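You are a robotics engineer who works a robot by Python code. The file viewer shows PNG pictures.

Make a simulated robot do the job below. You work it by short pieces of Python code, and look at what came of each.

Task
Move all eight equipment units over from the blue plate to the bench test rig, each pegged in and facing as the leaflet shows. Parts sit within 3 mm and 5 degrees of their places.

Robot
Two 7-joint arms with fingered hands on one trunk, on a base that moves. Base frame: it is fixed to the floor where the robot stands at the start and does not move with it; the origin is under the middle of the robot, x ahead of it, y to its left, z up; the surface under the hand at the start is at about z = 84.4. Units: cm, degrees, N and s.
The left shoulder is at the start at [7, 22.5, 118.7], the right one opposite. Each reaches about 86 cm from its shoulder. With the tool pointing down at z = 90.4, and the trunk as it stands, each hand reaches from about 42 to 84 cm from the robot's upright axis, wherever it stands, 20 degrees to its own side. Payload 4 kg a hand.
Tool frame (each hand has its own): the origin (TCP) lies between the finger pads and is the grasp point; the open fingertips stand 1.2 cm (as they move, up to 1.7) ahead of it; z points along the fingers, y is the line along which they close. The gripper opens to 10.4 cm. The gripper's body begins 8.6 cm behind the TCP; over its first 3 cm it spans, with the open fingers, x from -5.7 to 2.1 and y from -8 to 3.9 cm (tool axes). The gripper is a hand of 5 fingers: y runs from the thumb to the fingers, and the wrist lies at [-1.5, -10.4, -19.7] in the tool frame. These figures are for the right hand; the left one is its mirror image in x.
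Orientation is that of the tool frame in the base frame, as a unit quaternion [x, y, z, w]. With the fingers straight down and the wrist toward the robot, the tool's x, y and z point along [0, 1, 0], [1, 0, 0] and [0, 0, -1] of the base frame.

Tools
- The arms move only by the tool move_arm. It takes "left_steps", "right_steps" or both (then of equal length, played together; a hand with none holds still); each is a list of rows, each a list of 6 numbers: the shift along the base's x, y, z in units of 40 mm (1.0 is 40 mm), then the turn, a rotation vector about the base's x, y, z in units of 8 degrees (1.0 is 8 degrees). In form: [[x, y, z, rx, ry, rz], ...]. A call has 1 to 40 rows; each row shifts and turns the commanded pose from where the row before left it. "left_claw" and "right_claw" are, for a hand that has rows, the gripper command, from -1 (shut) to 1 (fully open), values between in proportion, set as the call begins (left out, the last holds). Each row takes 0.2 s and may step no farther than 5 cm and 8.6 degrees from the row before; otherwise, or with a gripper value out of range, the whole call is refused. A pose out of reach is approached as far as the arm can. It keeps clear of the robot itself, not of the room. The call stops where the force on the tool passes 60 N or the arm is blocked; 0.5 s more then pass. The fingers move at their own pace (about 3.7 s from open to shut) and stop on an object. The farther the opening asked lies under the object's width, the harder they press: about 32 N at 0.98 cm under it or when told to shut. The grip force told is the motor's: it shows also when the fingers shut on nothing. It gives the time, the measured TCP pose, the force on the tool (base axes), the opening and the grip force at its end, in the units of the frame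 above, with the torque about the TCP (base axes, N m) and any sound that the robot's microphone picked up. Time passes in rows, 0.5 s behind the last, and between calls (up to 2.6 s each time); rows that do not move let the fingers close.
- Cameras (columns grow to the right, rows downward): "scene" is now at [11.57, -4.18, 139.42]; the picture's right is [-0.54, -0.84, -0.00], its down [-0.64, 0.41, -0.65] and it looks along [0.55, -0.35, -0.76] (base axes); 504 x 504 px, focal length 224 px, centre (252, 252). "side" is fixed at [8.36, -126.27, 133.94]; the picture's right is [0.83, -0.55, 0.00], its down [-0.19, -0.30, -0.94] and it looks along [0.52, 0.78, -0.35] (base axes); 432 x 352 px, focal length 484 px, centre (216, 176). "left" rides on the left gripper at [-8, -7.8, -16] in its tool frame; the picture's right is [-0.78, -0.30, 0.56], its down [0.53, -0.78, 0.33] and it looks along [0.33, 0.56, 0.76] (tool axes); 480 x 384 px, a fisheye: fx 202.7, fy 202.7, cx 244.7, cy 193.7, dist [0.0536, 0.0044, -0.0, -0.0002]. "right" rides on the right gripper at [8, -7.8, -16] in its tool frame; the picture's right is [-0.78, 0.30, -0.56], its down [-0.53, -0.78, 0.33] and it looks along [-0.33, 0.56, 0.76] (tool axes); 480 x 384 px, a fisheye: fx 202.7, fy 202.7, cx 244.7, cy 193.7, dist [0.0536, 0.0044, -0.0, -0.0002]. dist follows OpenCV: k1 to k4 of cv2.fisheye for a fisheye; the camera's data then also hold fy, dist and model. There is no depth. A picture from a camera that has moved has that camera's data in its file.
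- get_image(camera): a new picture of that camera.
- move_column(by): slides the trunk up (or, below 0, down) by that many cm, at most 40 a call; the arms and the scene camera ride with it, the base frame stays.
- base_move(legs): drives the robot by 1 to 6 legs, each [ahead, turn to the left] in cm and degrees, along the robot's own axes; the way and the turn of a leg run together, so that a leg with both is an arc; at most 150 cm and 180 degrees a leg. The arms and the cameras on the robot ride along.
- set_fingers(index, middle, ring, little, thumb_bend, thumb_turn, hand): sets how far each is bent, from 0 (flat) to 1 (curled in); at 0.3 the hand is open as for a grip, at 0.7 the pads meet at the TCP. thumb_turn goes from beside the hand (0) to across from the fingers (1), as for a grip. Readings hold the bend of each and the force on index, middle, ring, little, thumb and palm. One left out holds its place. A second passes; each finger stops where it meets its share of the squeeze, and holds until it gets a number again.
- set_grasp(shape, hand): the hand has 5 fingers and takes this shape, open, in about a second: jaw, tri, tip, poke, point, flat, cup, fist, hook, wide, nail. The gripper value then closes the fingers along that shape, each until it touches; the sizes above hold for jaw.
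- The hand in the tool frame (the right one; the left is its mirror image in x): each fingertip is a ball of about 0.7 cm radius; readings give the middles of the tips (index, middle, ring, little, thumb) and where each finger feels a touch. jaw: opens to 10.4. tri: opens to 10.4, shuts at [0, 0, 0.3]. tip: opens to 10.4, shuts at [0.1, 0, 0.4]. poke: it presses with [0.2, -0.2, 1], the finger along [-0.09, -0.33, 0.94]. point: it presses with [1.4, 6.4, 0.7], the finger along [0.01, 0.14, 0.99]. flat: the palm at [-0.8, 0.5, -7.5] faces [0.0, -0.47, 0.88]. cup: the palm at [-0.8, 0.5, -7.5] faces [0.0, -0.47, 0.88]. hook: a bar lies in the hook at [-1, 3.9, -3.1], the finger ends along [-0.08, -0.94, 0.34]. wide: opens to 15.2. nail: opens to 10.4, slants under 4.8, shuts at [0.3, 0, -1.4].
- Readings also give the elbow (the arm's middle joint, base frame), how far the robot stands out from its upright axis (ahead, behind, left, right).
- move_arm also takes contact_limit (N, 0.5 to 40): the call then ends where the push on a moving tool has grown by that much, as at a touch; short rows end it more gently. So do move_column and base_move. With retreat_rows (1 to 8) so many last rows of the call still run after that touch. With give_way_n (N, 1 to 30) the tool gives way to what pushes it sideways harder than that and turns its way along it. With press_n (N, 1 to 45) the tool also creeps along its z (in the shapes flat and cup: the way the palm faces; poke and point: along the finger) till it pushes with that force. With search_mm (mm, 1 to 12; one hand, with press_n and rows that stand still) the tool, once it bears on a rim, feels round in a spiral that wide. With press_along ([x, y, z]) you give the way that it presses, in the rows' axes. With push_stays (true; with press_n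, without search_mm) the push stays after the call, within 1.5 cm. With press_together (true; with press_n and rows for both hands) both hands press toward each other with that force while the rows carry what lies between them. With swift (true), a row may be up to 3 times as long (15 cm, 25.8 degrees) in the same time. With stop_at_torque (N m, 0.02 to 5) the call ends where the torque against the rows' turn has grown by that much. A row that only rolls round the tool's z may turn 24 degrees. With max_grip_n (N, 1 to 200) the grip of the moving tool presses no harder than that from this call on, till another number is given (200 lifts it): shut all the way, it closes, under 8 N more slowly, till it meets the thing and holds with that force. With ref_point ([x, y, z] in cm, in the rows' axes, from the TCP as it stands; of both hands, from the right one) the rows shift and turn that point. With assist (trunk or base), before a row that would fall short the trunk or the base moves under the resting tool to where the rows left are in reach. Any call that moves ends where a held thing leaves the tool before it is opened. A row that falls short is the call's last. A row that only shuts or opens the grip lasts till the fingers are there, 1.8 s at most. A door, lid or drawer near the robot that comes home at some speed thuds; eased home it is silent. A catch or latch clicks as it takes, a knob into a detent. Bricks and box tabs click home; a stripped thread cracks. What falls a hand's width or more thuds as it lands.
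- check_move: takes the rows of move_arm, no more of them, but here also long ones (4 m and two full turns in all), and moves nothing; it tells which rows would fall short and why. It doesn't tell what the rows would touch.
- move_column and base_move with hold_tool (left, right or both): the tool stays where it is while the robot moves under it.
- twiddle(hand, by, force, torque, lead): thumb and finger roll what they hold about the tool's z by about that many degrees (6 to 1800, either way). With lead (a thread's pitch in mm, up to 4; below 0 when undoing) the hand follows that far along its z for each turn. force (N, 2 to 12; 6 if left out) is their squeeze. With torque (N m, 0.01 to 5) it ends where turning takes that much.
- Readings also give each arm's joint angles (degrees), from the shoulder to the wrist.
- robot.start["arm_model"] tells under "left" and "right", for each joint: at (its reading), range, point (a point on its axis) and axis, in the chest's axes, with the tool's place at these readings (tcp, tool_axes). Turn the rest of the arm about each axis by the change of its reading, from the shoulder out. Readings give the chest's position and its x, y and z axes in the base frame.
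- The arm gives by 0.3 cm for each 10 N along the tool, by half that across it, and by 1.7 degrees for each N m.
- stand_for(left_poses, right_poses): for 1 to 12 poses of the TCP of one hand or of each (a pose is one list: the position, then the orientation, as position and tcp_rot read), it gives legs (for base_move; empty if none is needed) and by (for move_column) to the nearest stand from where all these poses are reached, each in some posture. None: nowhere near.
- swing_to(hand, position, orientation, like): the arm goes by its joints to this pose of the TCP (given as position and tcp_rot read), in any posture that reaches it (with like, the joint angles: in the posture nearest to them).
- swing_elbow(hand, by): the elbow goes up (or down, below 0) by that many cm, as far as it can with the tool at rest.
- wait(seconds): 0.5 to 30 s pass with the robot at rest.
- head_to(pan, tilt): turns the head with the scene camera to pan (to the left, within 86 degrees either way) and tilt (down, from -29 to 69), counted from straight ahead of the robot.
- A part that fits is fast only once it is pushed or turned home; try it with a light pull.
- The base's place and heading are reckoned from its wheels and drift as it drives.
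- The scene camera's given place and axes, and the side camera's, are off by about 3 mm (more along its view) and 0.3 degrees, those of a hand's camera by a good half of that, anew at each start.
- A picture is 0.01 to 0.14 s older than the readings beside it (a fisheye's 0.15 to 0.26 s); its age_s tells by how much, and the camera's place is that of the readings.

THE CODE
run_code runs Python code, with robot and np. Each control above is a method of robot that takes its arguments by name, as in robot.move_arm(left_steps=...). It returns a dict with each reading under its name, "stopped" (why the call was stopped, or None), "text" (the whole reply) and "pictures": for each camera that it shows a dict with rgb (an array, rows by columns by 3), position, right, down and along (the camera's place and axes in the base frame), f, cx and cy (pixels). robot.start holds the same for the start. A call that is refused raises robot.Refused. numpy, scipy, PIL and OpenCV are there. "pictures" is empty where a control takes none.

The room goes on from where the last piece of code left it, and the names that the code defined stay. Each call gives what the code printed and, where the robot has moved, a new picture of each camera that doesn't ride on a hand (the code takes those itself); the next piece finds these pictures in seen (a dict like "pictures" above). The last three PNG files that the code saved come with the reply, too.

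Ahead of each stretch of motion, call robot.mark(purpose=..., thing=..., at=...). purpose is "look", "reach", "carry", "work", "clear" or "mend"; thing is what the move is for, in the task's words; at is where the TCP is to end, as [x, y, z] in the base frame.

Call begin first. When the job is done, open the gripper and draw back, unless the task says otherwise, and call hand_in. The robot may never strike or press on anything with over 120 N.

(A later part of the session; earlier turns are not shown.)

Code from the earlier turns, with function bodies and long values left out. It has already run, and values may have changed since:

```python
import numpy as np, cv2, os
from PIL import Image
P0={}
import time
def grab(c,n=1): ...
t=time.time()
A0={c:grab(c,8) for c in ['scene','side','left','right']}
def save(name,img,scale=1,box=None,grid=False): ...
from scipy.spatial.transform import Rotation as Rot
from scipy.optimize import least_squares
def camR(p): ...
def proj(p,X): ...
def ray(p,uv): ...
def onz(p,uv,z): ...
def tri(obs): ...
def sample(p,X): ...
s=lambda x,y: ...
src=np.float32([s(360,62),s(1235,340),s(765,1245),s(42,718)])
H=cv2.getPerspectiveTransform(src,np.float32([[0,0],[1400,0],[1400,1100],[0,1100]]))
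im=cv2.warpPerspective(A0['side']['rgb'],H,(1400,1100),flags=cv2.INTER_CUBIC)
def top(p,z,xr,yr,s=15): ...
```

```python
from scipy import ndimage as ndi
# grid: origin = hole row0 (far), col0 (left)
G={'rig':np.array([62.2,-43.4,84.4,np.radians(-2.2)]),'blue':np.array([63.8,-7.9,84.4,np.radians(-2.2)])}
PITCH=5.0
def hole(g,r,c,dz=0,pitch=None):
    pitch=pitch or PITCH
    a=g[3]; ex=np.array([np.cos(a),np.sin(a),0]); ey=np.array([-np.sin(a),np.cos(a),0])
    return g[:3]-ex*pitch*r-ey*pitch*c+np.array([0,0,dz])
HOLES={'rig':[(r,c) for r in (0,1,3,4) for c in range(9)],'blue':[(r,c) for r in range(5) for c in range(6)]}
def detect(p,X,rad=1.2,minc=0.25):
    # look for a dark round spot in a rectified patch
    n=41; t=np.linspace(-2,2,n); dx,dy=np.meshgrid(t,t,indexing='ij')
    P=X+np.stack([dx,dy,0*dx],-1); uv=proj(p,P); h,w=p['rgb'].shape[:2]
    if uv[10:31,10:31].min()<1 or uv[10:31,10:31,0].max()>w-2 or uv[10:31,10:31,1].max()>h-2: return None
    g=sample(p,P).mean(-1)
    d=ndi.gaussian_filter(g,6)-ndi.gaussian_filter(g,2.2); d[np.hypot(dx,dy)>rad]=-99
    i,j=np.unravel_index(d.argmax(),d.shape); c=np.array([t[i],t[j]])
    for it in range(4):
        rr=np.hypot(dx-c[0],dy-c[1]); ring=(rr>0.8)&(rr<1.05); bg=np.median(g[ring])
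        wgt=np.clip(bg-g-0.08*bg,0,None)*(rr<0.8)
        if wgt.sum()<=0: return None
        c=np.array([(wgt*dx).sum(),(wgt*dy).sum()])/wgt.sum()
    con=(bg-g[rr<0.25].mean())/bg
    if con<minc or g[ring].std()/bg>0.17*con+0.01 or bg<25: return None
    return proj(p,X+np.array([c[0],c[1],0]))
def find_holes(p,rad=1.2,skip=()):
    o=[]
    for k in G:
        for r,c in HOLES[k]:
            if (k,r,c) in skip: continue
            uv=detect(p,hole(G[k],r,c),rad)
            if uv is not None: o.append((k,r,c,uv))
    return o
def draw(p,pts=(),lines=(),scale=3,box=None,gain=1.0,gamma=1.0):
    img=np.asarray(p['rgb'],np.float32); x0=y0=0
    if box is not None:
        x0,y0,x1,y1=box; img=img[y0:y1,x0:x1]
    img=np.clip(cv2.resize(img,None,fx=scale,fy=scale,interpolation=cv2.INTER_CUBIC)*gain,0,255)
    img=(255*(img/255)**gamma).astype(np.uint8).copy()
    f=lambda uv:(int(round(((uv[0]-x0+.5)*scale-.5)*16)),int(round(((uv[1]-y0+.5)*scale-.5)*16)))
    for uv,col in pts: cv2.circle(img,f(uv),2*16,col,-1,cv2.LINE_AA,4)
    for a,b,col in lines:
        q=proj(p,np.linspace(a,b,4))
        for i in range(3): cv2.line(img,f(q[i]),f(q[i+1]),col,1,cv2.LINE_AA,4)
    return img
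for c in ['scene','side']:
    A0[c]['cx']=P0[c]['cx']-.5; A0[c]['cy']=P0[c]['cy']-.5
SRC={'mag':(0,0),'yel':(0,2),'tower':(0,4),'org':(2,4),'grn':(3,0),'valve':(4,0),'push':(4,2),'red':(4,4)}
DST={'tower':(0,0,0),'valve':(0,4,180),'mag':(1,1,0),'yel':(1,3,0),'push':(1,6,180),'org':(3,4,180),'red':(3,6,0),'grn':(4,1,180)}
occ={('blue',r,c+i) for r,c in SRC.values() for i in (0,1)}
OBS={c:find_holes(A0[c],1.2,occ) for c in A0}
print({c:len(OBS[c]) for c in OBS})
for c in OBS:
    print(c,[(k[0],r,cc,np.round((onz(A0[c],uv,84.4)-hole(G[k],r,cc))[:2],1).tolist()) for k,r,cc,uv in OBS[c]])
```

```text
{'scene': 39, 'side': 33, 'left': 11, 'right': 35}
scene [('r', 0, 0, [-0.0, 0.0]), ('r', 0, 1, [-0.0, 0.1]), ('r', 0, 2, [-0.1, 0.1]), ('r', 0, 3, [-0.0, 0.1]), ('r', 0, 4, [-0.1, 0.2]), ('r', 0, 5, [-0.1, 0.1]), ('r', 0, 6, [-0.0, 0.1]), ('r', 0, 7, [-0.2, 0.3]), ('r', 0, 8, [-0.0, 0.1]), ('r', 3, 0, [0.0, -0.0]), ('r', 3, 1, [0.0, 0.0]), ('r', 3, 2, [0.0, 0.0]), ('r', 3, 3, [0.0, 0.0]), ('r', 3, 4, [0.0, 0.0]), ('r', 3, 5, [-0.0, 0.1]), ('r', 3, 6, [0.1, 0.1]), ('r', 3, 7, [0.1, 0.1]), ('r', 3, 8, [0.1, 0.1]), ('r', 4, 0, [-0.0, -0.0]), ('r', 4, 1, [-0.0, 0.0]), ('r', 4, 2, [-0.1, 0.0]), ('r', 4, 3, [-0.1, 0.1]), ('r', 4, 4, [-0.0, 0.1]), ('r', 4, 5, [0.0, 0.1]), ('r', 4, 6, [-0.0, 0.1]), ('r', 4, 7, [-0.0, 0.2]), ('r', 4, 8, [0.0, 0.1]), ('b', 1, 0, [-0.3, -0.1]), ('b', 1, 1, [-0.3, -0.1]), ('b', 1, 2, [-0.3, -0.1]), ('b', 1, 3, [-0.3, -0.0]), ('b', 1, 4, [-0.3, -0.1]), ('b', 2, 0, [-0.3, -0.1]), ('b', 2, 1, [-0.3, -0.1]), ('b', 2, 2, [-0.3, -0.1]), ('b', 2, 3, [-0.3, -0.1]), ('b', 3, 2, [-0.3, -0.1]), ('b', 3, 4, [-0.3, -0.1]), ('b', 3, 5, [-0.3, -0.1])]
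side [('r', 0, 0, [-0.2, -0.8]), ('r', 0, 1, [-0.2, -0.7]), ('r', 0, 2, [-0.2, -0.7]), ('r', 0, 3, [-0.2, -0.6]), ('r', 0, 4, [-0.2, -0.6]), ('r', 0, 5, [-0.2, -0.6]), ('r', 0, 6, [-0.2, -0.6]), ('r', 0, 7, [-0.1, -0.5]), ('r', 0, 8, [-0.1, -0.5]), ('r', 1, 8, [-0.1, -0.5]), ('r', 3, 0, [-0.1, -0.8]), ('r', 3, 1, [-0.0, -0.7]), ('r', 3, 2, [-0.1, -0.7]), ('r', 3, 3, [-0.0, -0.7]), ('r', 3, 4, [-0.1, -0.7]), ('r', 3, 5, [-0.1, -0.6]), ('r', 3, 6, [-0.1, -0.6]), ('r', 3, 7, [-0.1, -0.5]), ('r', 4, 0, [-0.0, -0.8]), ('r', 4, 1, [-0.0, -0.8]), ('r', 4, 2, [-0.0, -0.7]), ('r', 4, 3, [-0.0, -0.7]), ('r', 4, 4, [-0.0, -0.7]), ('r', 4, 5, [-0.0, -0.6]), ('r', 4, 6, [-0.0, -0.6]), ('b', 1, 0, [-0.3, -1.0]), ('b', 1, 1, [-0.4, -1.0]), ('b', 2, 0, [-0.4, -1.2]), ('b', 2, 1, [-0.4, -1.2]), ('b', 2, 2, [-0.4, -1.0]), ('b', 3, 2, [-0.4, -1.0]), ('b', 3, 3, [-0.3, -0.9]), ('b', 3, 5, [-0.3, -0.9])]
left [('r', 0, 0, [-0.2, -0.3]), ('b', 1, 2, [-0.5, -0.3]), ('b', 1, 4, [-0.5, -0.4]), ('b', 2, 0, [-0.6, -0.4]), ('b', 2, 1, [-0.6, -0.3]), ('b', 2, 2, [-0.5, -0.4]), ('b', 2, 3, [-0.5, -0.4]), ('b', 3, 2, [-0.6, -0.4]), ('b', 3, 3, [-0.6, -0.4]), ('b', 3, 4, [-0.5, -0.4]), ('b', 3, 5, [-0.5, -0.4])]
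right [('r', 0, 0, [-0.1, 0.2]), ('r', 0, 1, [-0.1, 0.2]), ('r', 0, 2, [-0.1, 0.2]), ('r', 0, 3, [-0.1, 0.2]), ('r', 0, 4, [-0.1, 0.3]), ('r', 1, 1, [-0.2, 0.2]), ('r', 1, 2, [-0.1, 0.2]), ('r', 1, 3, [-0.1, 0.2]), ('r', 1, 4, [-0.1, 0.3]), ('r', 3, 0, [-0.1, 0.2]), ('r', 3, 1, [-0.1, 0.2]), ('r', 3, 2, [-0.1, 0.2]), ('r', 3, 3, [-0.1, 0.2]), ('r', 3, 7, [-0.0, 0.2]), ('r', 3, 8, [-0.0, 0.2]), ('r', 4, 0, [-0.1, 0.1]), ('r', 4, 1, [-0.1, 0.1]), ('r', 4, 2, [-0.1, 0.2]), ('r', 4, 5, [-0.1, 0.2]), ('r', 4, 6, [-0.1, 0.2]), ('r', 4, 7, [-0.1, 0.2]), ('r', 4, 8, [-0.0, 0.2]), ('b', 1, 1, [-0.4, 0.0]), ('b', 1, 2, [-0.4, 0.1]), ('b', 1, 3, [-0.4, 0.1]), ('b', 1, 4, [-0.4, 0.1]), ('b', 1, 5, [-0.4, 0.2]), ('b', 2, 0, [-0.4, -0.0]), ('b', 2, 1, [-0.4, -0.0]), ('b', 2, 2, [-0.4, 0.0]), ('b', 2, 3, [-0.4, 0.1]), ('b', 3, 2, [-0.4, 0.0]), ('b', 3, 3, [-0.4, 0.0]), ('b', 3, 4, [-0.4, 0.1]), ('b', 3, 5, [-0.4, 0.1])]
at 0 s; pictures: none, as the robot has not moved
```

```python
def adj(p,d):
    q=dict(p); R=camR(p)
    q['position']=p['position']+d[:3]@R
    R2=Rot.from_rotvec(d[3:6]).as_matrix().T@R
    q['right'],q['down'],q['along']=R2; return q
cams=['scene','side','left','right']
SIG={'scene':(0.3,0.3),'side':(0.3,0.3),'left':(0.18,0.18),'right':(0.18,0.18)}
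def res(x,free=False):
    g={'rig':x[0:4],'blue':x[4:8]}; out=[]
    pitch=x[32] if free else 5.0
    for i,c in enumerate(cams):
        d=x[8+6*i:14+6*i]; q=adj(A0[c],d)
        X=np.array([hole(g[k],r,cc,pitch=pitch) for k,r,cc,uv in OBS[c]]); U=np.array([o[3] for o in OBS[c]])
        out+=[((proj(q,X)-U)/0.12).ravel(), d[:3]/SIG[c][0], d[3:]/np.radians(SIG[c][1])]
    return np.concatenate(out)
x0=np.r_[G['rig'],G['blue'],np.zeros(24),5.0]
r=least_squares(res,x0,args=(True,),loss='soft_l1'); print(r.x[:8],r.x[32],np.sqrt(np.mean(r.fun**2)))
r=least_squares(res,x0,loss='soft_l1'); print(r.x[:8],np.degrees(r.x[[3,7]]),np.sqrt(np.mean(r.fun**2)))
G['rig']=r.x[:4].copy();G['blue']=r.x[4:8].copy()
D={c:r.x[8+6*i:14+6*i].copy() for i,c in enumerate(cams)}
for c in cams: print(c,D[c][:3],np.degrees(D[c][3:]))
C0={c:adj(A0[c],D[c]) for c in cams}
def uframe(g,r,c,rot=0):
    T=np.eye(4); T[:3,:3]=Rot.from_euler('z',g[3]+np.radians(rot)).as_matrix(); T[:3,3]=hole(g,r,c+.5); return T
def ap(T,X): return np.asarray(X,float)@T[:3,:3].T+T[:3,3]
def vcam(p,X,size,n=500,up=(0,0,1)):
    # virtual upright pinhole view, centred on X
    a=np.asarray(X,float)-p['position']; d=np.linalg.norm(a); a/=d
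    r=np.cross(a,up); r/=np.linalg.norm(r); dn=np.cross(a,r)
    q={'position':p['position'],'right':r,'down':dn,'along':a,'f':n*d/size,'cx':(n-1)/2,'cy':(n-1)/2}
    u,v=np.meshgrid(np.arange(n),np.arange(n))
    q['rgb']=sample(p,p['position']+ray(q,np.stack([u,v],-1))*d); return q
def sheet(name,views,X,size,lines=(),n=500,gamma=0.7,cols=2,ticks=False):
    ims=[]; Q=[]
    for p in views:
        q=vcam(p,X,size,n); Q.append(q); im=draw(q,lines=lines,scale=1,gamma=gamma)
        if ticks:
            for t in range(0,n,50):
                cv2.line(im,(t,0),(t,6),(255,0,0),1); cv2.line(im,(0,t),(6,t),(255,0,0),1)
        ims.append(im)
    while len(ims)%cols: ims.append(ims[0]*0)
    out=np.vstack([np.hstack(ims[i:i+cols]) for i in range(0,len(ims),cols)])
    if name: Image.fromarray(out).save(name)
    return Q,out
for k in SRC: print(k,uframe(G['blue'],*SRC[k])[:3,3],uframe(G['rig'],*DST[k])[:3,3])
V=[C0[c] for c in cams]; QQ={}
for nm,k,h,sz in [('a.png','org',2.5,12),('b.png','push',2.5,14),('c.png','red',2,14)]:
    QQ[k],_=sheet(nm,V,ap(uframe(G['blue'],*SRC[k]),[0,0,h]),sz)
```

```text
[ 62.102 -43.431  84.415  -0.036  63.393  -8.024  84.417  -0.036] 4.993930654483033 0.6111931719914733
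[ 62.142 -43.433  84.343  -0.036  63.434  -7.984  84.345  -0.036] [-2.069 -2.072] 0.6117123907131902
scene [-0.01   0.101 -0.044] [ 0.037  0.055 -0.081]
side [-0.103 -0.272 -0.059] [-0.006 -0.11  -0.029]
left [-0.074  0.055  0.234] [ 0.09  -0.11   0.033]
right [0.262 0.102 0.04 ] [ 0.03  -0.06   0.018]
mag [ 63.344 -10.482  84.345] [ 56.874 -50.748  84.343]
yel [ 62.982 -20.476  84.345] [ 56.513 -60.741  84.343]
tower [ 62.62  -30.469  84.345] [ 62.052 -45.932  84.343]
org [ 52.627 -30.108  84.345] [ 46.339 -65.377  84.343]
grn [48.353 -9.94  84.345] [ 41.884 -50.206  84.343]
valve [43.357 -9.759 84.345] [ 61.33  -65.919  84.343]
push [ 42.995 -19.753  84.345] [ 55.972 -75.732  84.343]
red [ 42.633 -29.746  84.345] [ 45.978 -75.371  84.343]
at 0 s; pictures: a.png, b.png, c.png
```

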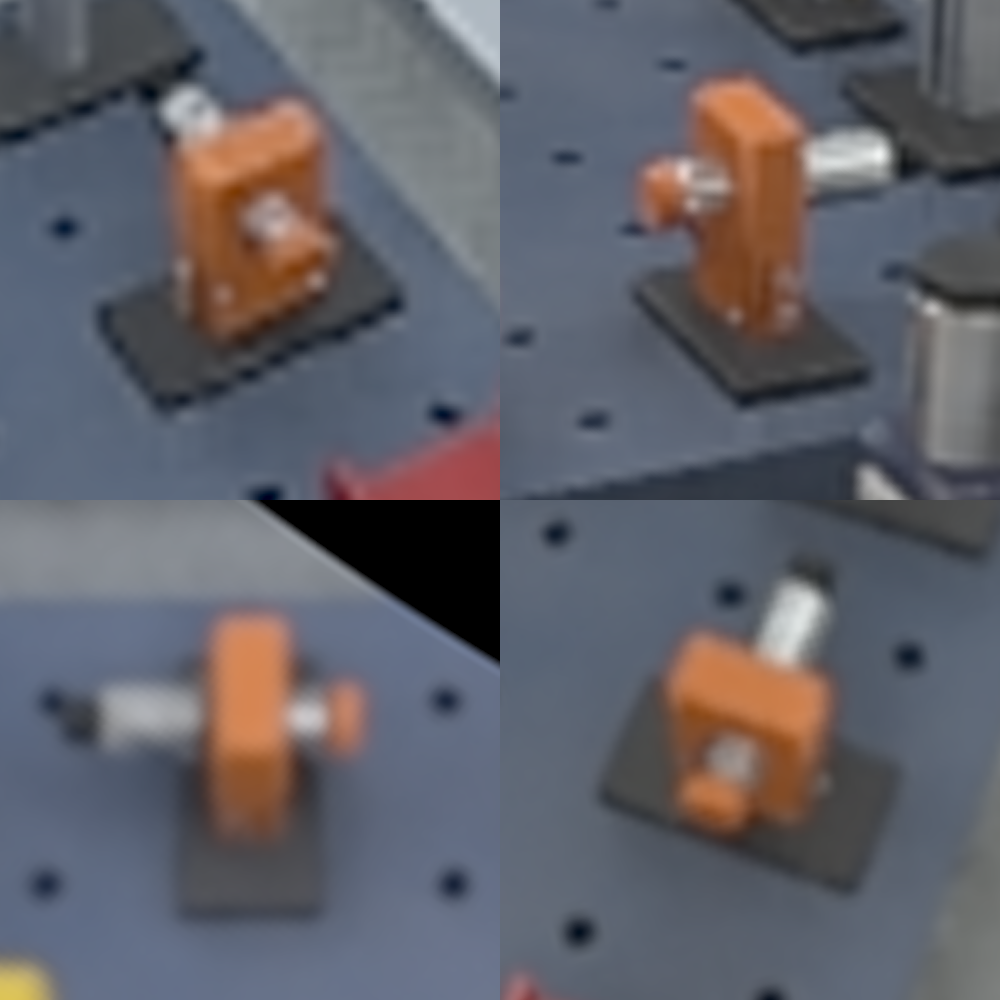

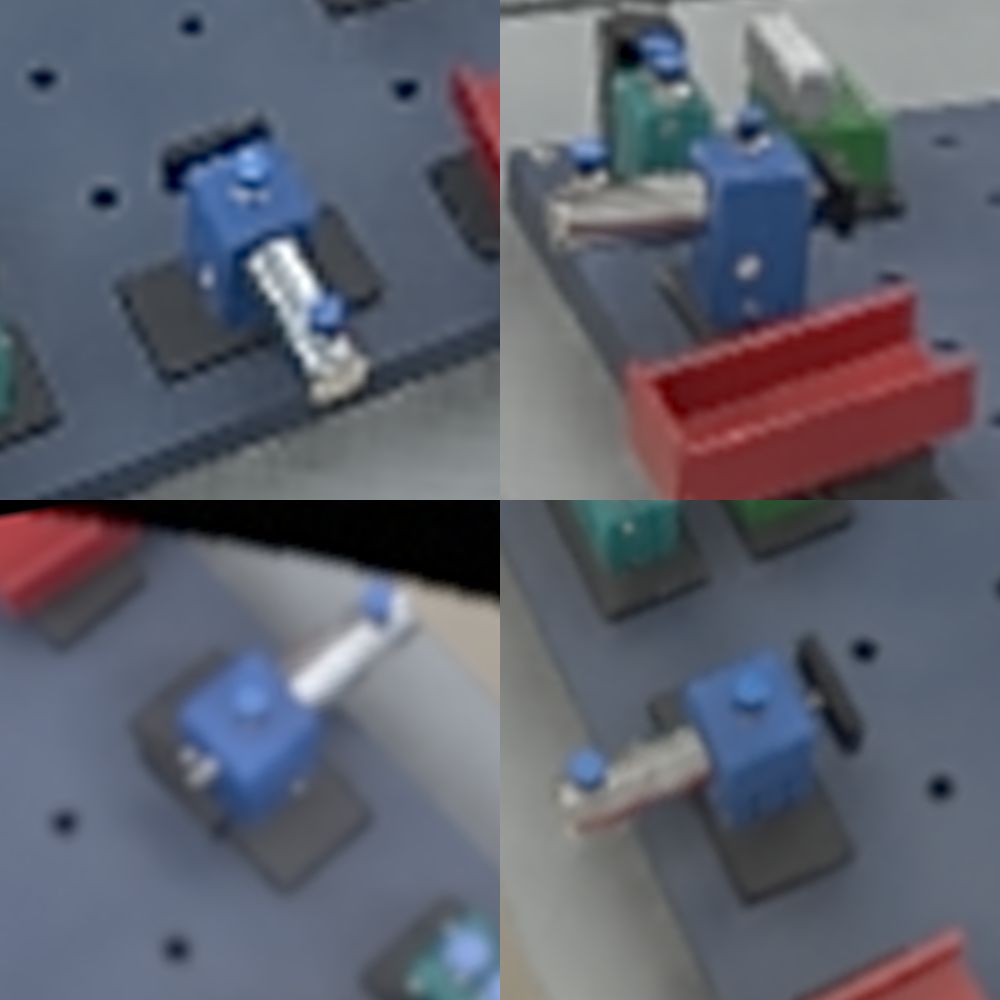

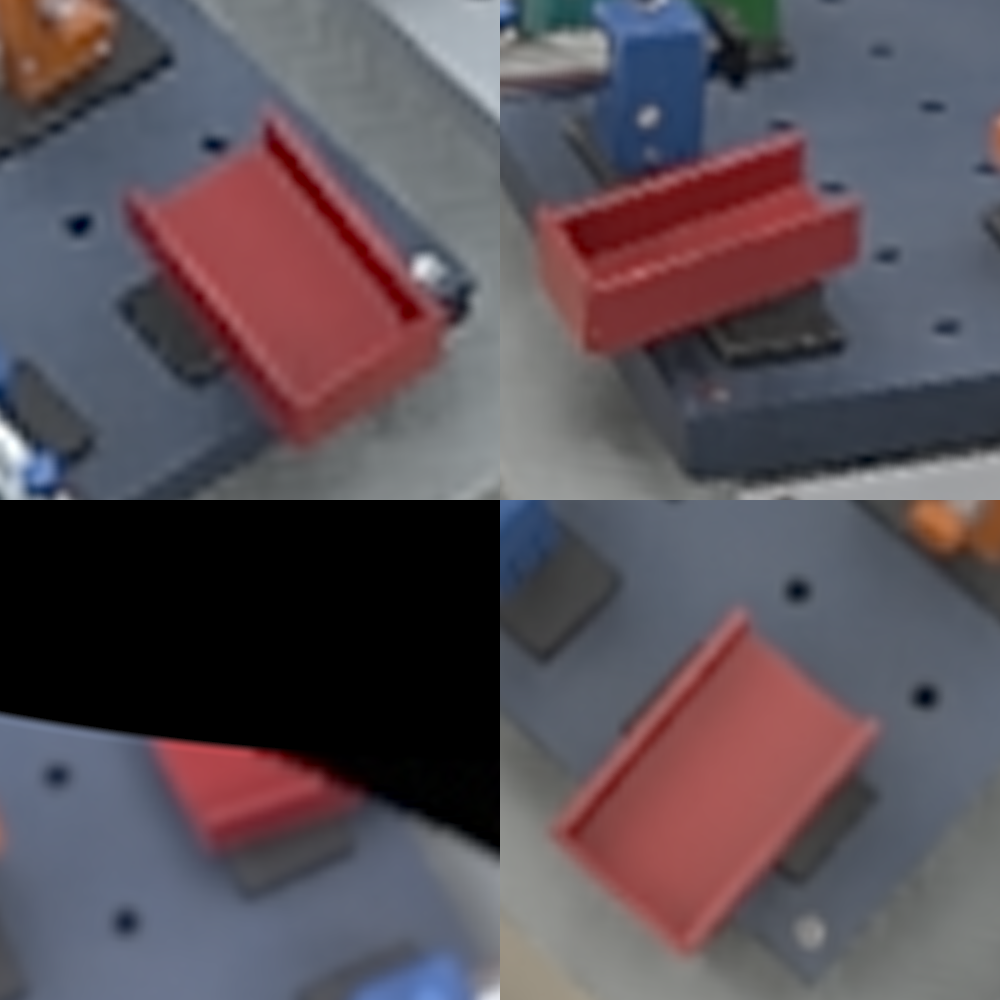

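```python
def utri(k,pts):
    obs=[]
    for (x,y) in pts:
        i=(x>=500)+2*(y>=500); obs.append((QQ[k][i],np.array([x%500,y%500],float)))
    X,e=tri(obs); return ap(np.linalg.inv(uframe(G['blue'],*SRC[k])),X).round(2), float(np.abs(e).max())
print('org',utri('org',[(205,185),(694,92),(290,750),(667,686)]),utri('org',[(326,132),(758,147),(290,612),(805,730)]),utri('org',[(298,97),(803,135),(210,612),(832,682)]))
print('foot',utri('org',[(165,400),(633,284),(323,908),(600,790)]),utri('org',[(402,288),(742,391),(852,885)]))
print('tip',utri('org',[(302,250),(652,195),(365,717),(710,812)]),utri('org',[(160,85),(915,155),(60,720),(818,560)]))
print('push',utri('push',[(226,250),(692,147),(328,722),(686,680)]),utri('push',[(314,212),(727,178),(260,648),(730,768)]),utri('push',[(340,385),(560,220),(408,608),(568,812)]))
print('red',utri('red',[(124,188),(797,132),(203,828),(738,607)]),utri('red',[(272,100),(863,200),(880,722)]),utri('red',[(447,320),(588,290),(685,955)]),utri('red',[(296,412),(537,210),(552,832)]))
for nm,k,h,sz in [('a.png','grn',2,14),('b.png','mag',5,18),('c.png','yel',5,16)]:
    QQ[k],_=sheet(nm,V,ap(uframe(G['blue'],*SRC[k]),[-2.5,0,h]),sz)
```

```text
org (array([-0.79,  1.64,  6.17]), 4.7) (array([-0.68, -1.72,  6.11]), 10.8) (array([ 0.76, -1.74,  6.08]), 6.1)
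foot (array([-1.7 ,  3.32,  0.57]), 4.4) (array([-1.6 , -3.39,  0.61]), 4.2)
tip (array([-2.53, -0.03,  4.48]), 10.2) (array([4.41, 0.01, 4.28]), 3.3)
push (array([-1.34,  1.41,  5.25]), 5.5) (array([-1.26, -1.33,  5.32]), 8.4) (array([-5.57,  0.01,  3.92]), 8.7)
red (array([2.39, 2.53, 4.22]), 5.7) (array([ 2.43, -2.56,  4.33]), 2.5) (array([-5.47, -2.54,  2.64]), 3.1) (array([-5.44,  2.52,  2.78]), 4.4)
at 0 s; pictures: a.png, b.png, c.png
```

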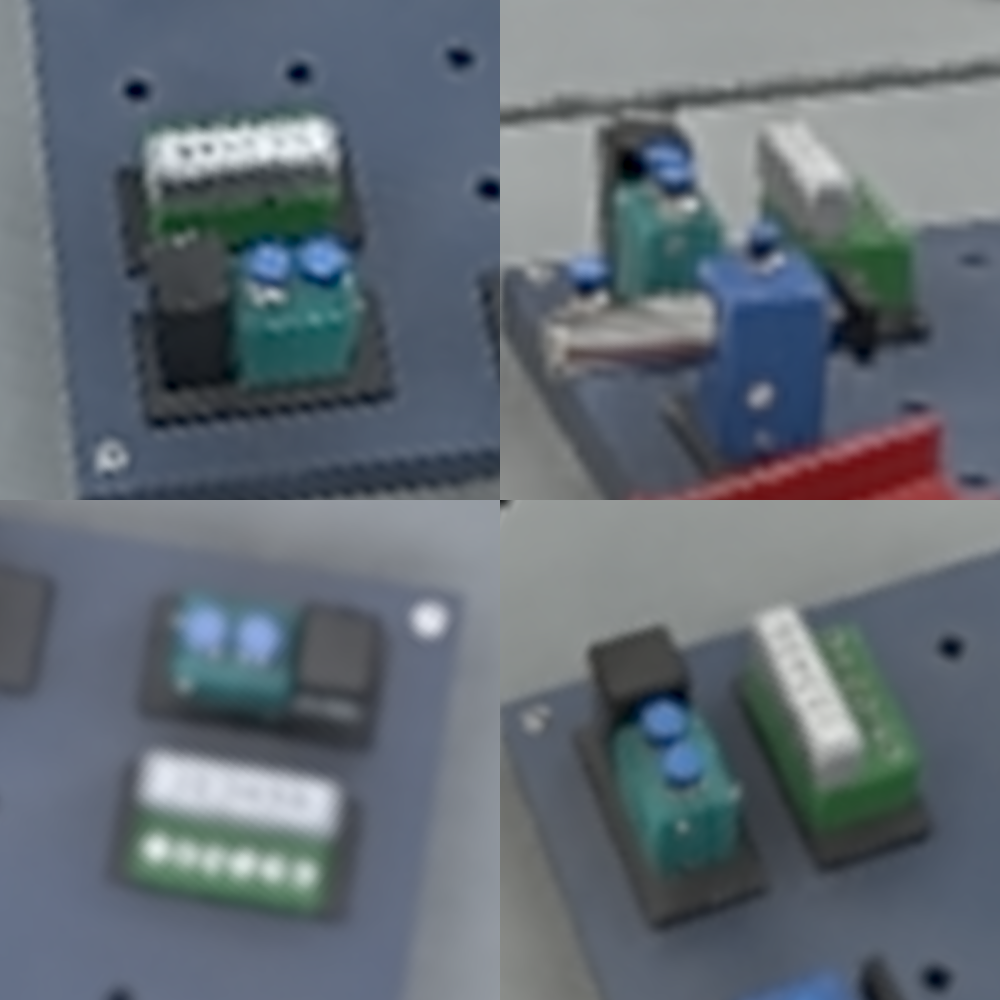

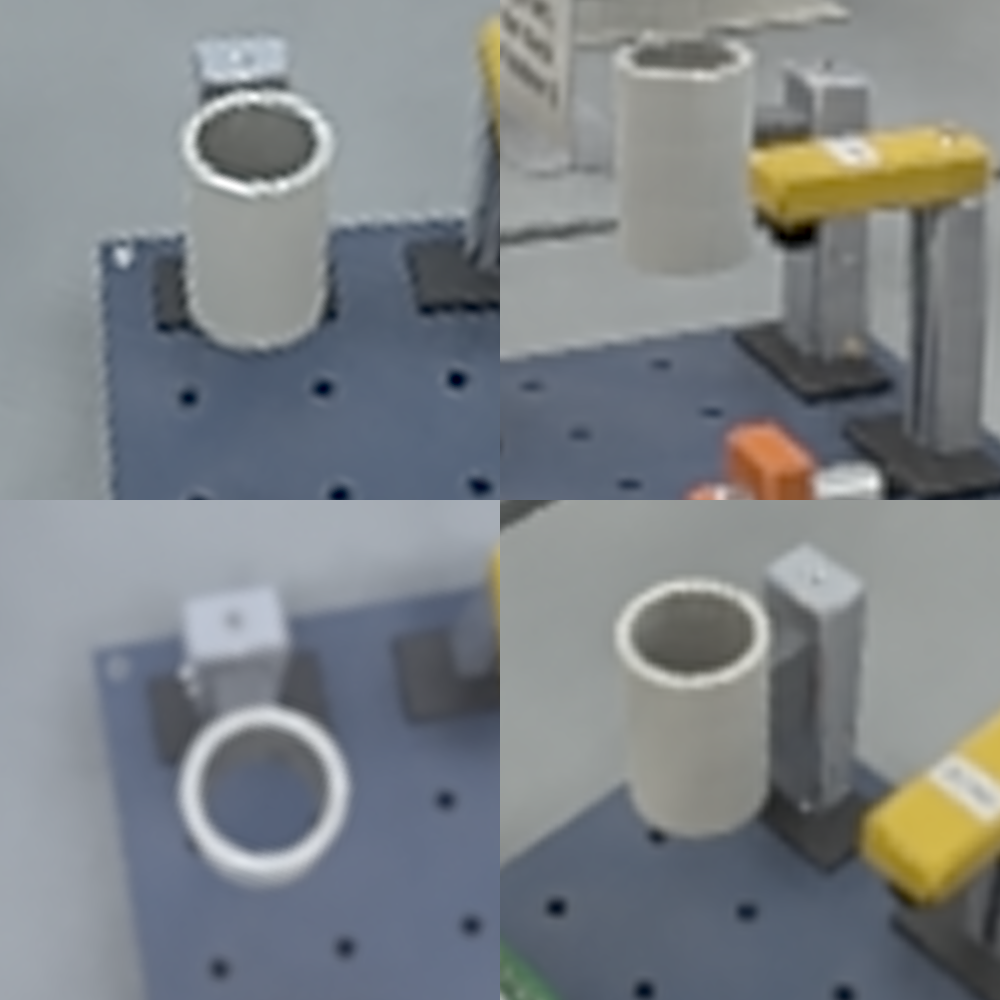

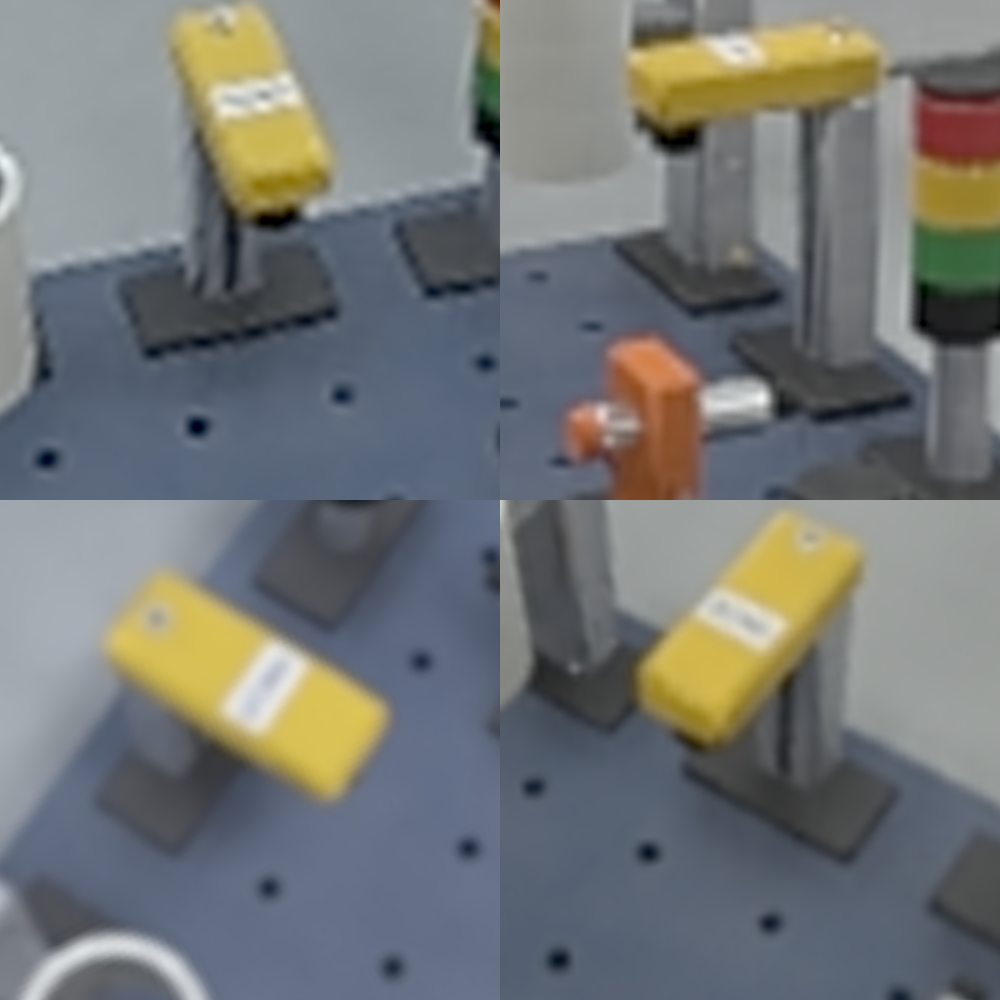

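```python
print('mag top',utri('mag',[(242,58),(827,72),(234,620),(815,576)]),'tube',utri('mag',[(257,142),(685,56),(265,788),(692,633)]))
print(utri('mag',[(193,40),(182,594),(806,543)]),utri('mag',[(285,37),(872,78),(277,586),(865,581)]),utri('mag',[(290,74),(820,86),(288,650),(822,616)]),utri('mag',[(200,80),(783,68),(191,660),(765,575)]))
print('yel',utri('yel',[(224,20),(836,34),(155,618),(810,537)]),utri('yel',[(168,14),(102,645),(785,508)]),utri('yel',[(884,42),(162,567),(866,548)]),utri('yel',[(331,160),(668,84),(393,712),(716,712)]),utri('yel',[(243,177),(628,54),(335,795),(636,672)]))
print('grn white',utri('grn',[(145,160),(757,124),(345,778),(751,616)]),utri('grn',[(338,152),(820,194),(142,750),(825,762)]),utri('grn',[(331,118),(852,188),(136,797),(864,745)]),utri('grn',[(146,128),(800,120),(337,825),(790,604)]))
print('grn green',utri('grn',[(914,247),(130,876),(920,770)]),utri('grn',[(324,908),(848,622)]))
print('valve',utri('grn',[(152,310),(600,125),(379,617),(588,648)]),utri('grn',[(150,243),(672,115),(371,692),(665,626)]),utri('grn',[(232,300),(306,606),(612,698)]),utri('grn',[(360,313),(652,232),(182,596),(660,828)]),utri('grn',[(722,222),(170,675),(740,800)]),utri('grn',[(322,258),(675,170),(204,626),(682,762)]))
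print('rig', tri([(C0['scene'],(140+584/4-.5,90+513/4-.5)),(C0['side'],(55+833/7-.5,130+540/7-.5)),(C0['right'],(479/2.5-.5,517/2.5-.5))]))
print('tower top', tri([(C0['scene'],(210+250/10-.5,105+930/10-.5)),(C0['side'],(55+917/7-.5,130+177/7-.5)),(C0['right'],(434/2.5-.5,310/2.5-.5))]))
for a,b in [((75,253),(360,62)),((1060,48),(1235,340)),((1150,812),(765,1245)),((310,1105),(42,718))]:
    print('leaflet',tri([(C0['scene'],(210+a[0]/10-.5,105+a[1]/10-.5)),(C0['side'],s(*b))]))
QQ['tower'],_=sheet('a.png',V,ap(uframe(G['blue'],*SRC['tower']),[0,0,6]),16)
QQ['conv'],_=sheet('b.png',V,hole(G['rig'],2,1,2),18)
QQ['conv2'],_=sheet('c.png',V[:2],hole(G['rig'],2,7,2),18)
```

```text
mag top (array([ 0.54, -0.01, 11.38]), 1.6) tube (array([-5.  , -0.03, 12.49]), 1.6)
(array([ 1.68,  1.53, 11.34]), 2.7) (array([ 1.47, -1.55, 11.49]), 3.6) (array([-0.58, -1.56, 11.39]), 3.2) (array([-0.46,  1.49, 11.21]), 3.3)
yel (array([ 0.6 , -0.02, 11.91]), 3.2) (array([ 1.49,  1.43, 11.75]), 2.1) (array([ 1.43, -1.46, 11.79]), 2.7) (array([-6.09, -1.4 , 11.56]), 6.5) (array([-6.16,  1.35, 11.64]), 5.5)
grn white (array([-1.51,  2.59,  4.85]), 11.7) (array([-1.41, -2.69,  4.6 ]), 7.1) (array([-0.29, -2.61,  4.64]), 2.6) (array([-0.31,  2.54,  4.83]), 8.6)
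grn green (array([ 1.53, -2.62,  2.59]), 2.6) (array([1.59, 2.74, 2.59]), 1.1)
valve (array([-6.07,  2.9 ,  5.02]), 4.2) (array([-3.98,  2.86,  5.1 ]), 5.0) (array([-6.05,  0.91,  5.15]), 0.2) (array([-6.03, -2.51,  3.81]), 2.1) (array([-3.86, -2.45,  3.85]), 4.8) (array([-5.05, -1.63,  5.18]), 1.7)
rig (array([ 52.199, -43.019,  91.643]), [array([ 0.1, -0.2]), array([-0.4,  0.4]), array([ 0.1, -0.4])])
tower top (array([ 62.584, -30.405,  97.901]), [array([-0.1,  0. ]), array([-0.3,  0.2]), array([ 0.4, -0.2])])
leaflet (array([ 85.433, -37.325, 108.572]), [array([0. , 0.1]), array([ 0. , -0.1])])
leaflet (array([ 82.705, -79.331, 108.494]), [array([0. , 0.1]), array([ 0.1, -0.2])])
leaflet (array([ 67.724, -78.363,  82.591]), [array([-0. , -0.1]), array([-0.2,  0.3])])
leaflet (array([ 70.445, -36.56 ,  82.646]), [array([-0. , -0.1]), array([-0.1,  0.2])])
at 0 s; pictures: a.png, b.png, c.png
```

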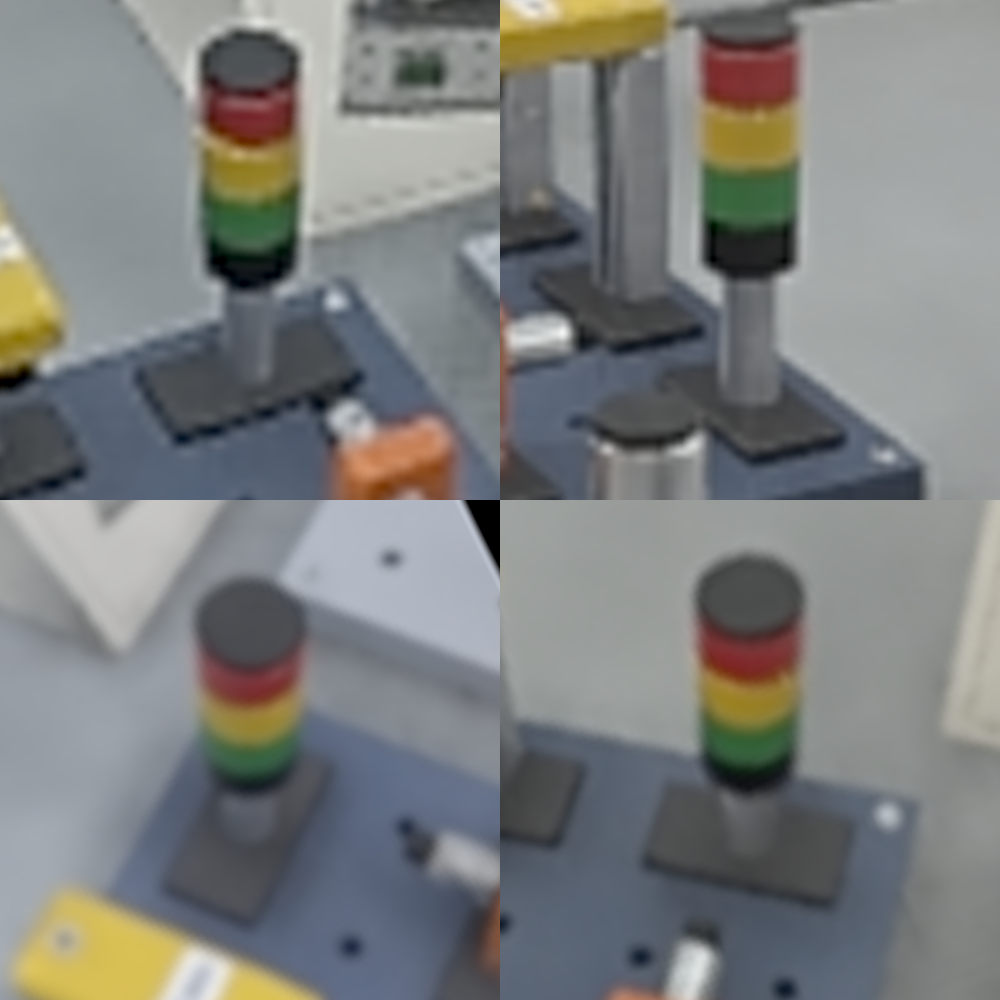

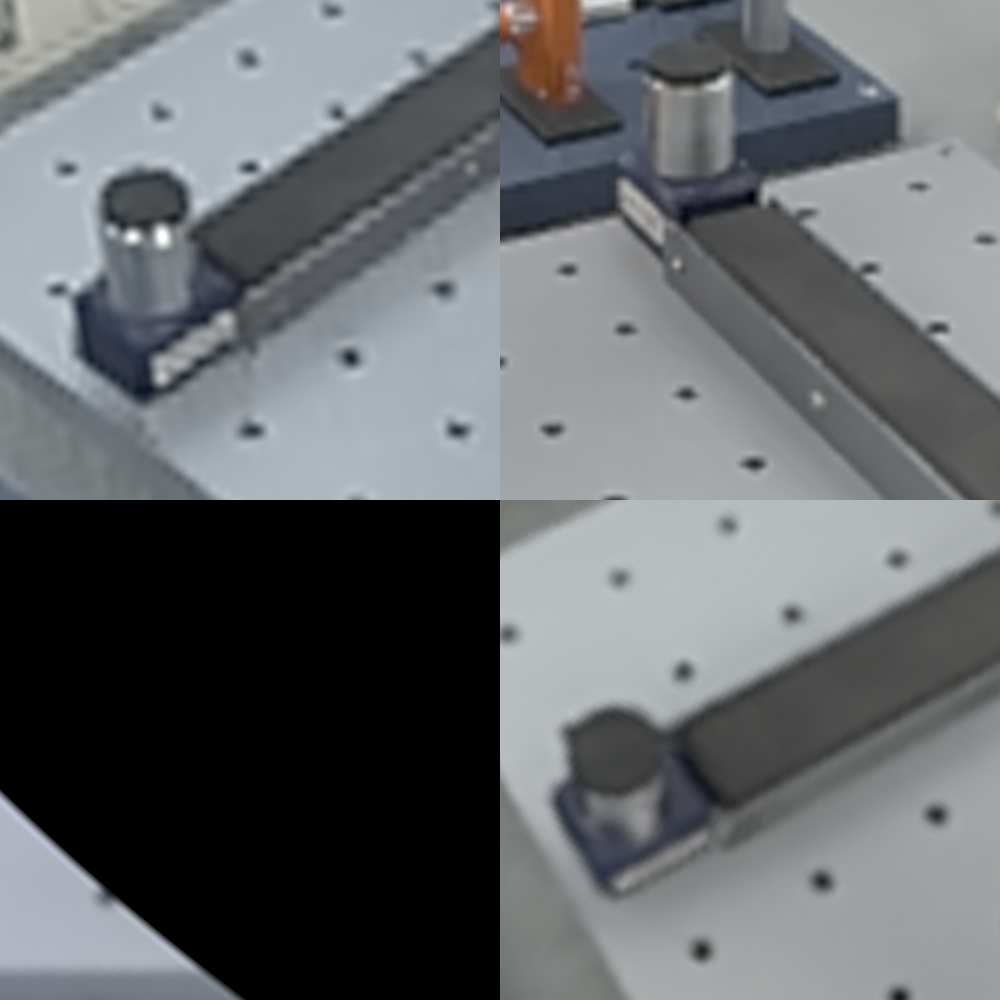

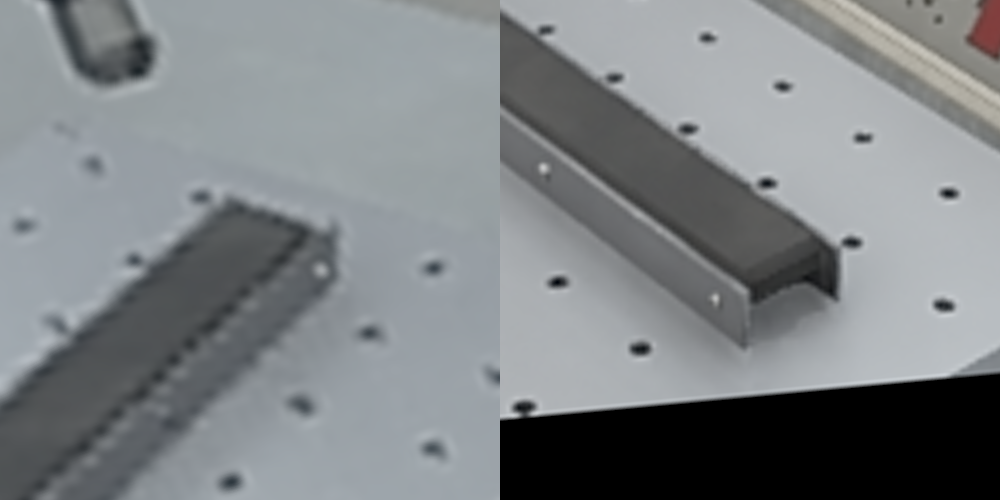

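```python
AM=robot.start['arm_model']['right']
q_at=np.array(AM['at']); PT=np.array(AM['point']); AX=np.array(AM['axis']); AX/=np.linalg.norm(AX,axis=1)[:,None]; RNG=np.array(AM['range'])
T_at=np.eye(4); T_at[:3,:3]=np.array(AM['tool_axes']).T; T_at[:3,3]=AM['tcp']
def rodr(a,t):
    K=np.array([[0,-a[2],a[1]],[a[2],0,-a[0]],[-a[1],a[0],0]]); return np.eye(3)+np.sin(t)*K+(1-np.cos(t))*K@K
def fk(q,full=False):
    R=np.eye(3); t=np.zeros(3); ps=[];axs=[]
    for i in range(7):
        ps.append(R@PT[i]+t); axs.append(R@AX[i])
        Ri=rodr(AX[i],np.radians(q[i]-q_at[i])); t=t+R@(PT[i]-Ri@PT[i]); R=R@Ri
    T=np.eye(4); T[:3,:3]=R@T_at[:3,:3]; T[:3,3]=R@T_at[:3,3]+t
    return (T,np.array(ps),np.array(axs)) if full else T
def ik(Tt,q0,n=60):
    q=np.array(q0,float)
    for it in range(n):
        T,ps,axs=fk(q,True); e=np.r_[Tt[:3,3]-T[:3,3],20*Rot.from_matrix(Tt[:3,:3]@T[:3,:3].T).as_rotvec()]
        if np.abs(e).max()<0.01: return q,0
        J=np.vstack([np.cross(axs,T[:3,3]-ps).T,20*axs.T])
        dq=J.T@np.linalg.solve(J@J.T+1.0*np.eye(6),e); dq=np.degrees(dq); dq*=min(1,20/np.abs(dq).max())
        q=np.clip(q+dq,RNG[:,0],RNG[:,1])
    return q,np.abs(e).max()
R0=np.array([[0,1,0],[1,0,0],[0,0,-1.]])
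def Ryaw(y): return Rot.from_euler('z',y,degrees=True).as_matrix()@R0
def pose(p,y):
    T=np.eye(4); T[:3,:3]=Ryaw(y); T[:3,3]=p; return T
def p7(T): return list(map(float,np.r_[T[:3,3],Rot.from_matrix(T[:3,:3]).as_quat()]))
GZ={'org':4.5,'push':4,'red':3.2,'grn':2.3,'valve':3.2,'mag':9.5,'yel':11.3,'tower':11}
rs=np.random.RandomState(0)
seeds=[q_at]+[np.array([a,b,c,80,d,-60,e]) for a,b,c in [(50,20,0),(40,60,30),(80,40,-40),(20,60,-20)] for d in (0,80) for e in (-60,60)]
def best(T,chest):
    Tt=T.copy(); Tt[:3,3]-=chest; out=[]
    for s_ in seeds:
        q,e=ik(Tt,s_)
        if e==0 and q[5]<0: out.append((np.minimum(q-RNG[:,0],RNG[:,1]-q).min(),q))
    return max(out,key=lambda t:t[0]) if out else None
ch=np.array(robot.start['chest position'])
for k in SRC:
    for nm,U in (('src',uframe(G['blue'],*SRC[k])),('dst',uframe(G['rig'],*DST[k]))):
        o=[]
        for y in (88,-2,-92):
            b=best(pose(U[:3,3]+[0,0,GZ[k]],y),ch); o.append('%d:%s'%(y,None if b is None else (int(b[0]),b[1].round().astype(int).tolist())))
        print(k,nm,*o)
```

```text
mag src 88:(40, [77, 25, -72, 58, 105, -74, -61]) -2:(35, [72, 29, -73, 91, 42, -79, 62]) -92:None
mag dst 88:None -2:(58, [49, 75, -48, 86, 73, -55, 11]) -92:(20, [54, -3, 39, 78, -64, -92, 42])
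yel src 88:(33, [76, 35, -68, 58, 107, -82, -69]) -2:(38, [69, 43, -67, 96, 47, -77, 52]) -92:(1, [56, -21, 11, 64, -64, -113, 74])
yel dst 88:None -2:(56, [52, 74, -44, 67, 84, -58, -11]) -92:(28, [60, 9, 44, 65, -61, -86, 38])
tower src 88:(25, [76, 40, -65, 49, 108, -89, -81]) -2:(44, [65, 54, -61, 95, 53, -70, 40]) -92:(5, [54, -13, 15, 70, -61, -109, 65])
tower dst 88:None -2:(53, [59, 64, -52, 81, 66, -61, 16]) -92:(18, [59, -4, 34, 66, -66, -94, 51])
org src 88:(38, [60, 57, -62, 81, 109, -76, -73]) -2:(28, [49, 66, -60, 115, 43, -65, 54]) -92:(4, [33, -18, 13, 96, -64, -108, 58])
org dst 88:None -2:(51, [34, 91, -54, 73, 113, -36, -26]) -92:(32, [46, 10, 54, 81, -51, -82, 27])
grn src 88:(44, [62, 44, -73, 99, 93, -60, -42]) -2:(23, [58, 38, -78, 120, 27, -89, 79]) -92:(0, [80, 14, -99, 90, 73, -115, 169])
grn dst 88:(33, [51, 79, -65, 72, 125, -82, -104]) -2:(33, [-1, 107, -39, 110, 58, -14, 48]) -92:(18, [26, -5, 37, 110, -49, -97, 35])
valve src 88:(32, [58, 48, -71, 111, 88, -60, -34]) -2:(13, [56, 39, -79, 130, 26, -96, 85]) -92:None
valve dst 88:None -2:(18, [63, 40, 30, 21, 17, -65, -52]) -92:(17, [73, 40, -63, 20, 34, -72, 78])
push src 88:(32, [42, 59, -49, 111, 95, -70, -49]) -2:(8, [49, 59, -69, 136, 29, -83, 75]) -92:None
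push dst 88:None -2:None -92:None
red src 88:(39, [48, 73, -60, 104, 111, -66, -69]) -2:(10, [38, 79, -60, 133, 34, -63, 67]) -92:(0, [16, -22, 9, 118, -67, -108, 52])
red dst 88:None -2:(33, [32, 64, 5, 35, 73, -68, -52]) -92:(43, [52, 25, 57, 57, -50, -71, 29])
at 0 s; pictures: none, as the robot has not moved
```

```python
def Rg(yaw,tilt=0): return Ryaw(yaw)@Rot.from_euler('y',tilt,degrees=True).as_matrix()
def mk(p,R):
    T=np.eye(4); T[:3,:3]=R; T[:3,3]=p; return T
def US(k): return uframe(G['blue'],*SRC[k])
def UD(k): return uframe(G['rig'],*DST[k])
seeds=[q_at]+[np.array(x,float) for x in ([60,50,-65,80,100,-70,-60],[50,10,45,70,-55,-85,35],[70,20,-70,60,40,-80,100],[40,-10,15,90,-64,-105,55],[40,40,-20,70,60,-70,-40])]
for dx,dz in [(0,0),(0,-8),(0,10),(5,0),(5,8),(8,8),(8,14)]:
    o=[]
    for k,y in [('grn',90),('valve',90),('org',90),('push',90),('red',-90),('red',90),('yel',-90),('yel',90),('yel',0),('mag',-90),('mag',90),('tower',0)]:
        g=mk([0,0,GZ[k]],Rg(y)); m=[]
        for U in (US(k),UD(k)):
            b=best(U@g,ch+[dx,0,dz]); m.append(-1 if b is None else int(b[0]))
        o.append('%s%d:%d/%d'%(k,y,*m))
    print(dx,dz,*o)
print(robot.stand_for(right_poses=[p7(U@mk([0,0,GZ[k]],Rg(90))) for k in ('grn','valve','push','red','yel','mag') for U in (US(k),UD(k))])['text'])
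```

```text
0 0 grn90:44/15 valve90:32/17 org90:41/31 push90:32/-1 red-90:1/43 red90:39/-1 yel-90:0/27 yel90:33/-1 yel0:41/61 mag-90:-1/20 mag90:40/-1 tower0:49/58
0 -8 grn90:40/15 valve90:29/28 org90:33/23 push90:29/-1 red-90:0/34 red90:36/-1 yel-90:-1/20 yel90:26/-1 yel0:33/49 mag-90:-1/15 mag90:33/-1 tower0:39/47
0 10 grn90:54/25 valve90:41/-1 org90:49/41 push90:41/-1 red-90:1/41 red90:49/-1 yel-90:2/32 yel90:41/-1 yel0:52/59 mag-90:5/25 mag90:45/-1 tower0:54/67
5 0 grn90:33/18 valve90:22/39 org90:46/33 push90:22/37 red-90:0/45 red90:30/-1 yel-90:0/24 yel90:37/-1 yel0:35/61 mag-90:0/18 mag90:45/15 tower0:37/50
5 8 grn90:40/25 valve90:29/37 org90:49/41 push90:29/21 red-90:0/54 red90:37/-1 yel-90:0/29 yel90:45/-1 yel0:39/64 mag-90:-1/20 mag90:52/21 tower0:40/54
8 8 grn90:34/27 valve90:24/42 org90:50/44 push90:24/38 red-90:0/57 red90:31/-1 yel-90:0/28 yel90:48/-1 yel0:32/58 mag-90:0/18 mag90:55/25 tower0:34/47
8 14 grn90:42/30 valve90:31/37 org90:56/49 push90:31/20 red-90:3/56 red90:39/-1 yel-90:0/32 yel90:53/-1 yel0:37/62 mag-90:0/23 mag90:57/28 tower0:39/52
legs: [[0.0, -56.3], [27.04, 0.0], [0.0, 56.3]]
by: 10.0
at 0 s; pictures: scene, side
```

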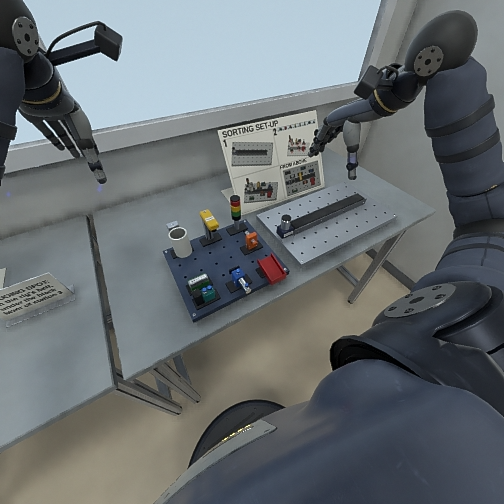

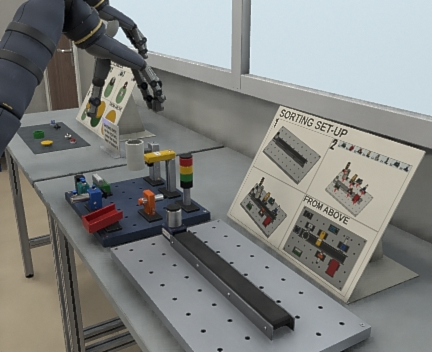

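```python
def best2(T,dx,dy,dz,h=0):
    B=mk(ch+[dx,dy,dz],Rot.from_euler('z',h,degrees=True).as_matrix())
    return best(np.linalg.inv(B)@T,np.zeros(3))
t=time.time()
for k,y in [('push',90),('red',-90),('red',90),('yel',-90),('yel',90),('mag',-90),('mag',90)]:
    o=[]
    for tl in (-30,-20,-10,10,20,30):
        g=mk([0,0,GZ[k]],Rg(y,tl)); m=[]
        for U in (US(k),UD(k)):
            b=best2(U@g,0,0,0); m.append(-1 if b is None else int(b[0]))
        o.append('%d:%d/%d'%(tl,*m))
    print(k,y,*o)
for st in [(0,-14,5,0),(4,-10,5,0),(4,-14,5,0),(7,-8,5,0),(7,-11,8,0),(0,0,0,15),(0,0,0,25)]:
    o=[]
    for k,y in [('grn',90),('valve',90),('org',90),('push',90),('red',90),('yel',90),('mag',90)]:
        g=mk([0,0,GZ[k]],Rg(y)); m=[]
        for U in (US(k),UD(k)):
            b=best2(U@g,*st); m.append(-1 if b is None else int(b[0]))
        o.append('%s%d:%d/%d'%(k,y,*m))
    print(st,*o)
print(time.time()-t)
```

```text
push 90 -30:14/-1 -20:19/-1 -10:25/-1 10:40/29 20:37/43 30:28/51
red -90 -30:0/-1 -20:0/26 -10:0/39 10:0/52 20:0/61 30:11/49
red 90 -30:22/-1 -20:26/-1 -10:32/-1 10:41/-1 20:30/-1 30:21/-1
yel -90 -30:-1/-1 -20:0/21 -10:0/23 10:0/30 20:0/33 30:6/42
yel 90 -30:54/21 -20:56/-1 -10:45/-1 10:22/-1 20:-1/-1 30:-1/-1
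mag -90 -30:-1/10 -20:-1/13 -10:-1/17 10:0/20 20:0/23 30:3/29
mag 90 -30:54/42 -20:58/34 -10:52/22 10:29/-1 20:-1/-1 30:-1/-1
(0, -14, 5, 0) grn90:46/6 valve90:43/30 org90:56/20 push90:36/34 red90:35/-1 yel90:44/18 mag90:29/31
(4, -10, 5, 0) grn90:43/9 valve90:32/31 org90:49/25 push90:26/37 red90:28/-1 yel90:47/17 mag90:42/31
(4, -14, 5, 0) grn90:46/5 valve90:35/27 org90:47/20 push90:27/31 red90:27/16 yel90:49/22 mag90:37/35
(7, -8, 5, 0) grn90:35/11 valve90:25/30 org90:43/30 push90:20/38 red90:23/-1 yel90:49/17 mag90:49/32
(7, -11, 8, 0) grn90:41/9 valve90:30/30 org90:44/28 push90:24/38 red90:25/-1 yel90:53/24 mag90:44/38
(0, 0, 0, 15) grn90:31/26 valve90:20/41 org90:41/44 push90:22/26 red90:31/-1 yel90:38/-1 mag90:45/15
(0, 0, 0, 25) grn90:25/24 valve90:14/47 org90:29/32 push90:18/29 red90:29/-1 yel90:43/-1 mag90:49/19
6.871092796325684
at 0 s; pictures: none, as the robot has not moved
```

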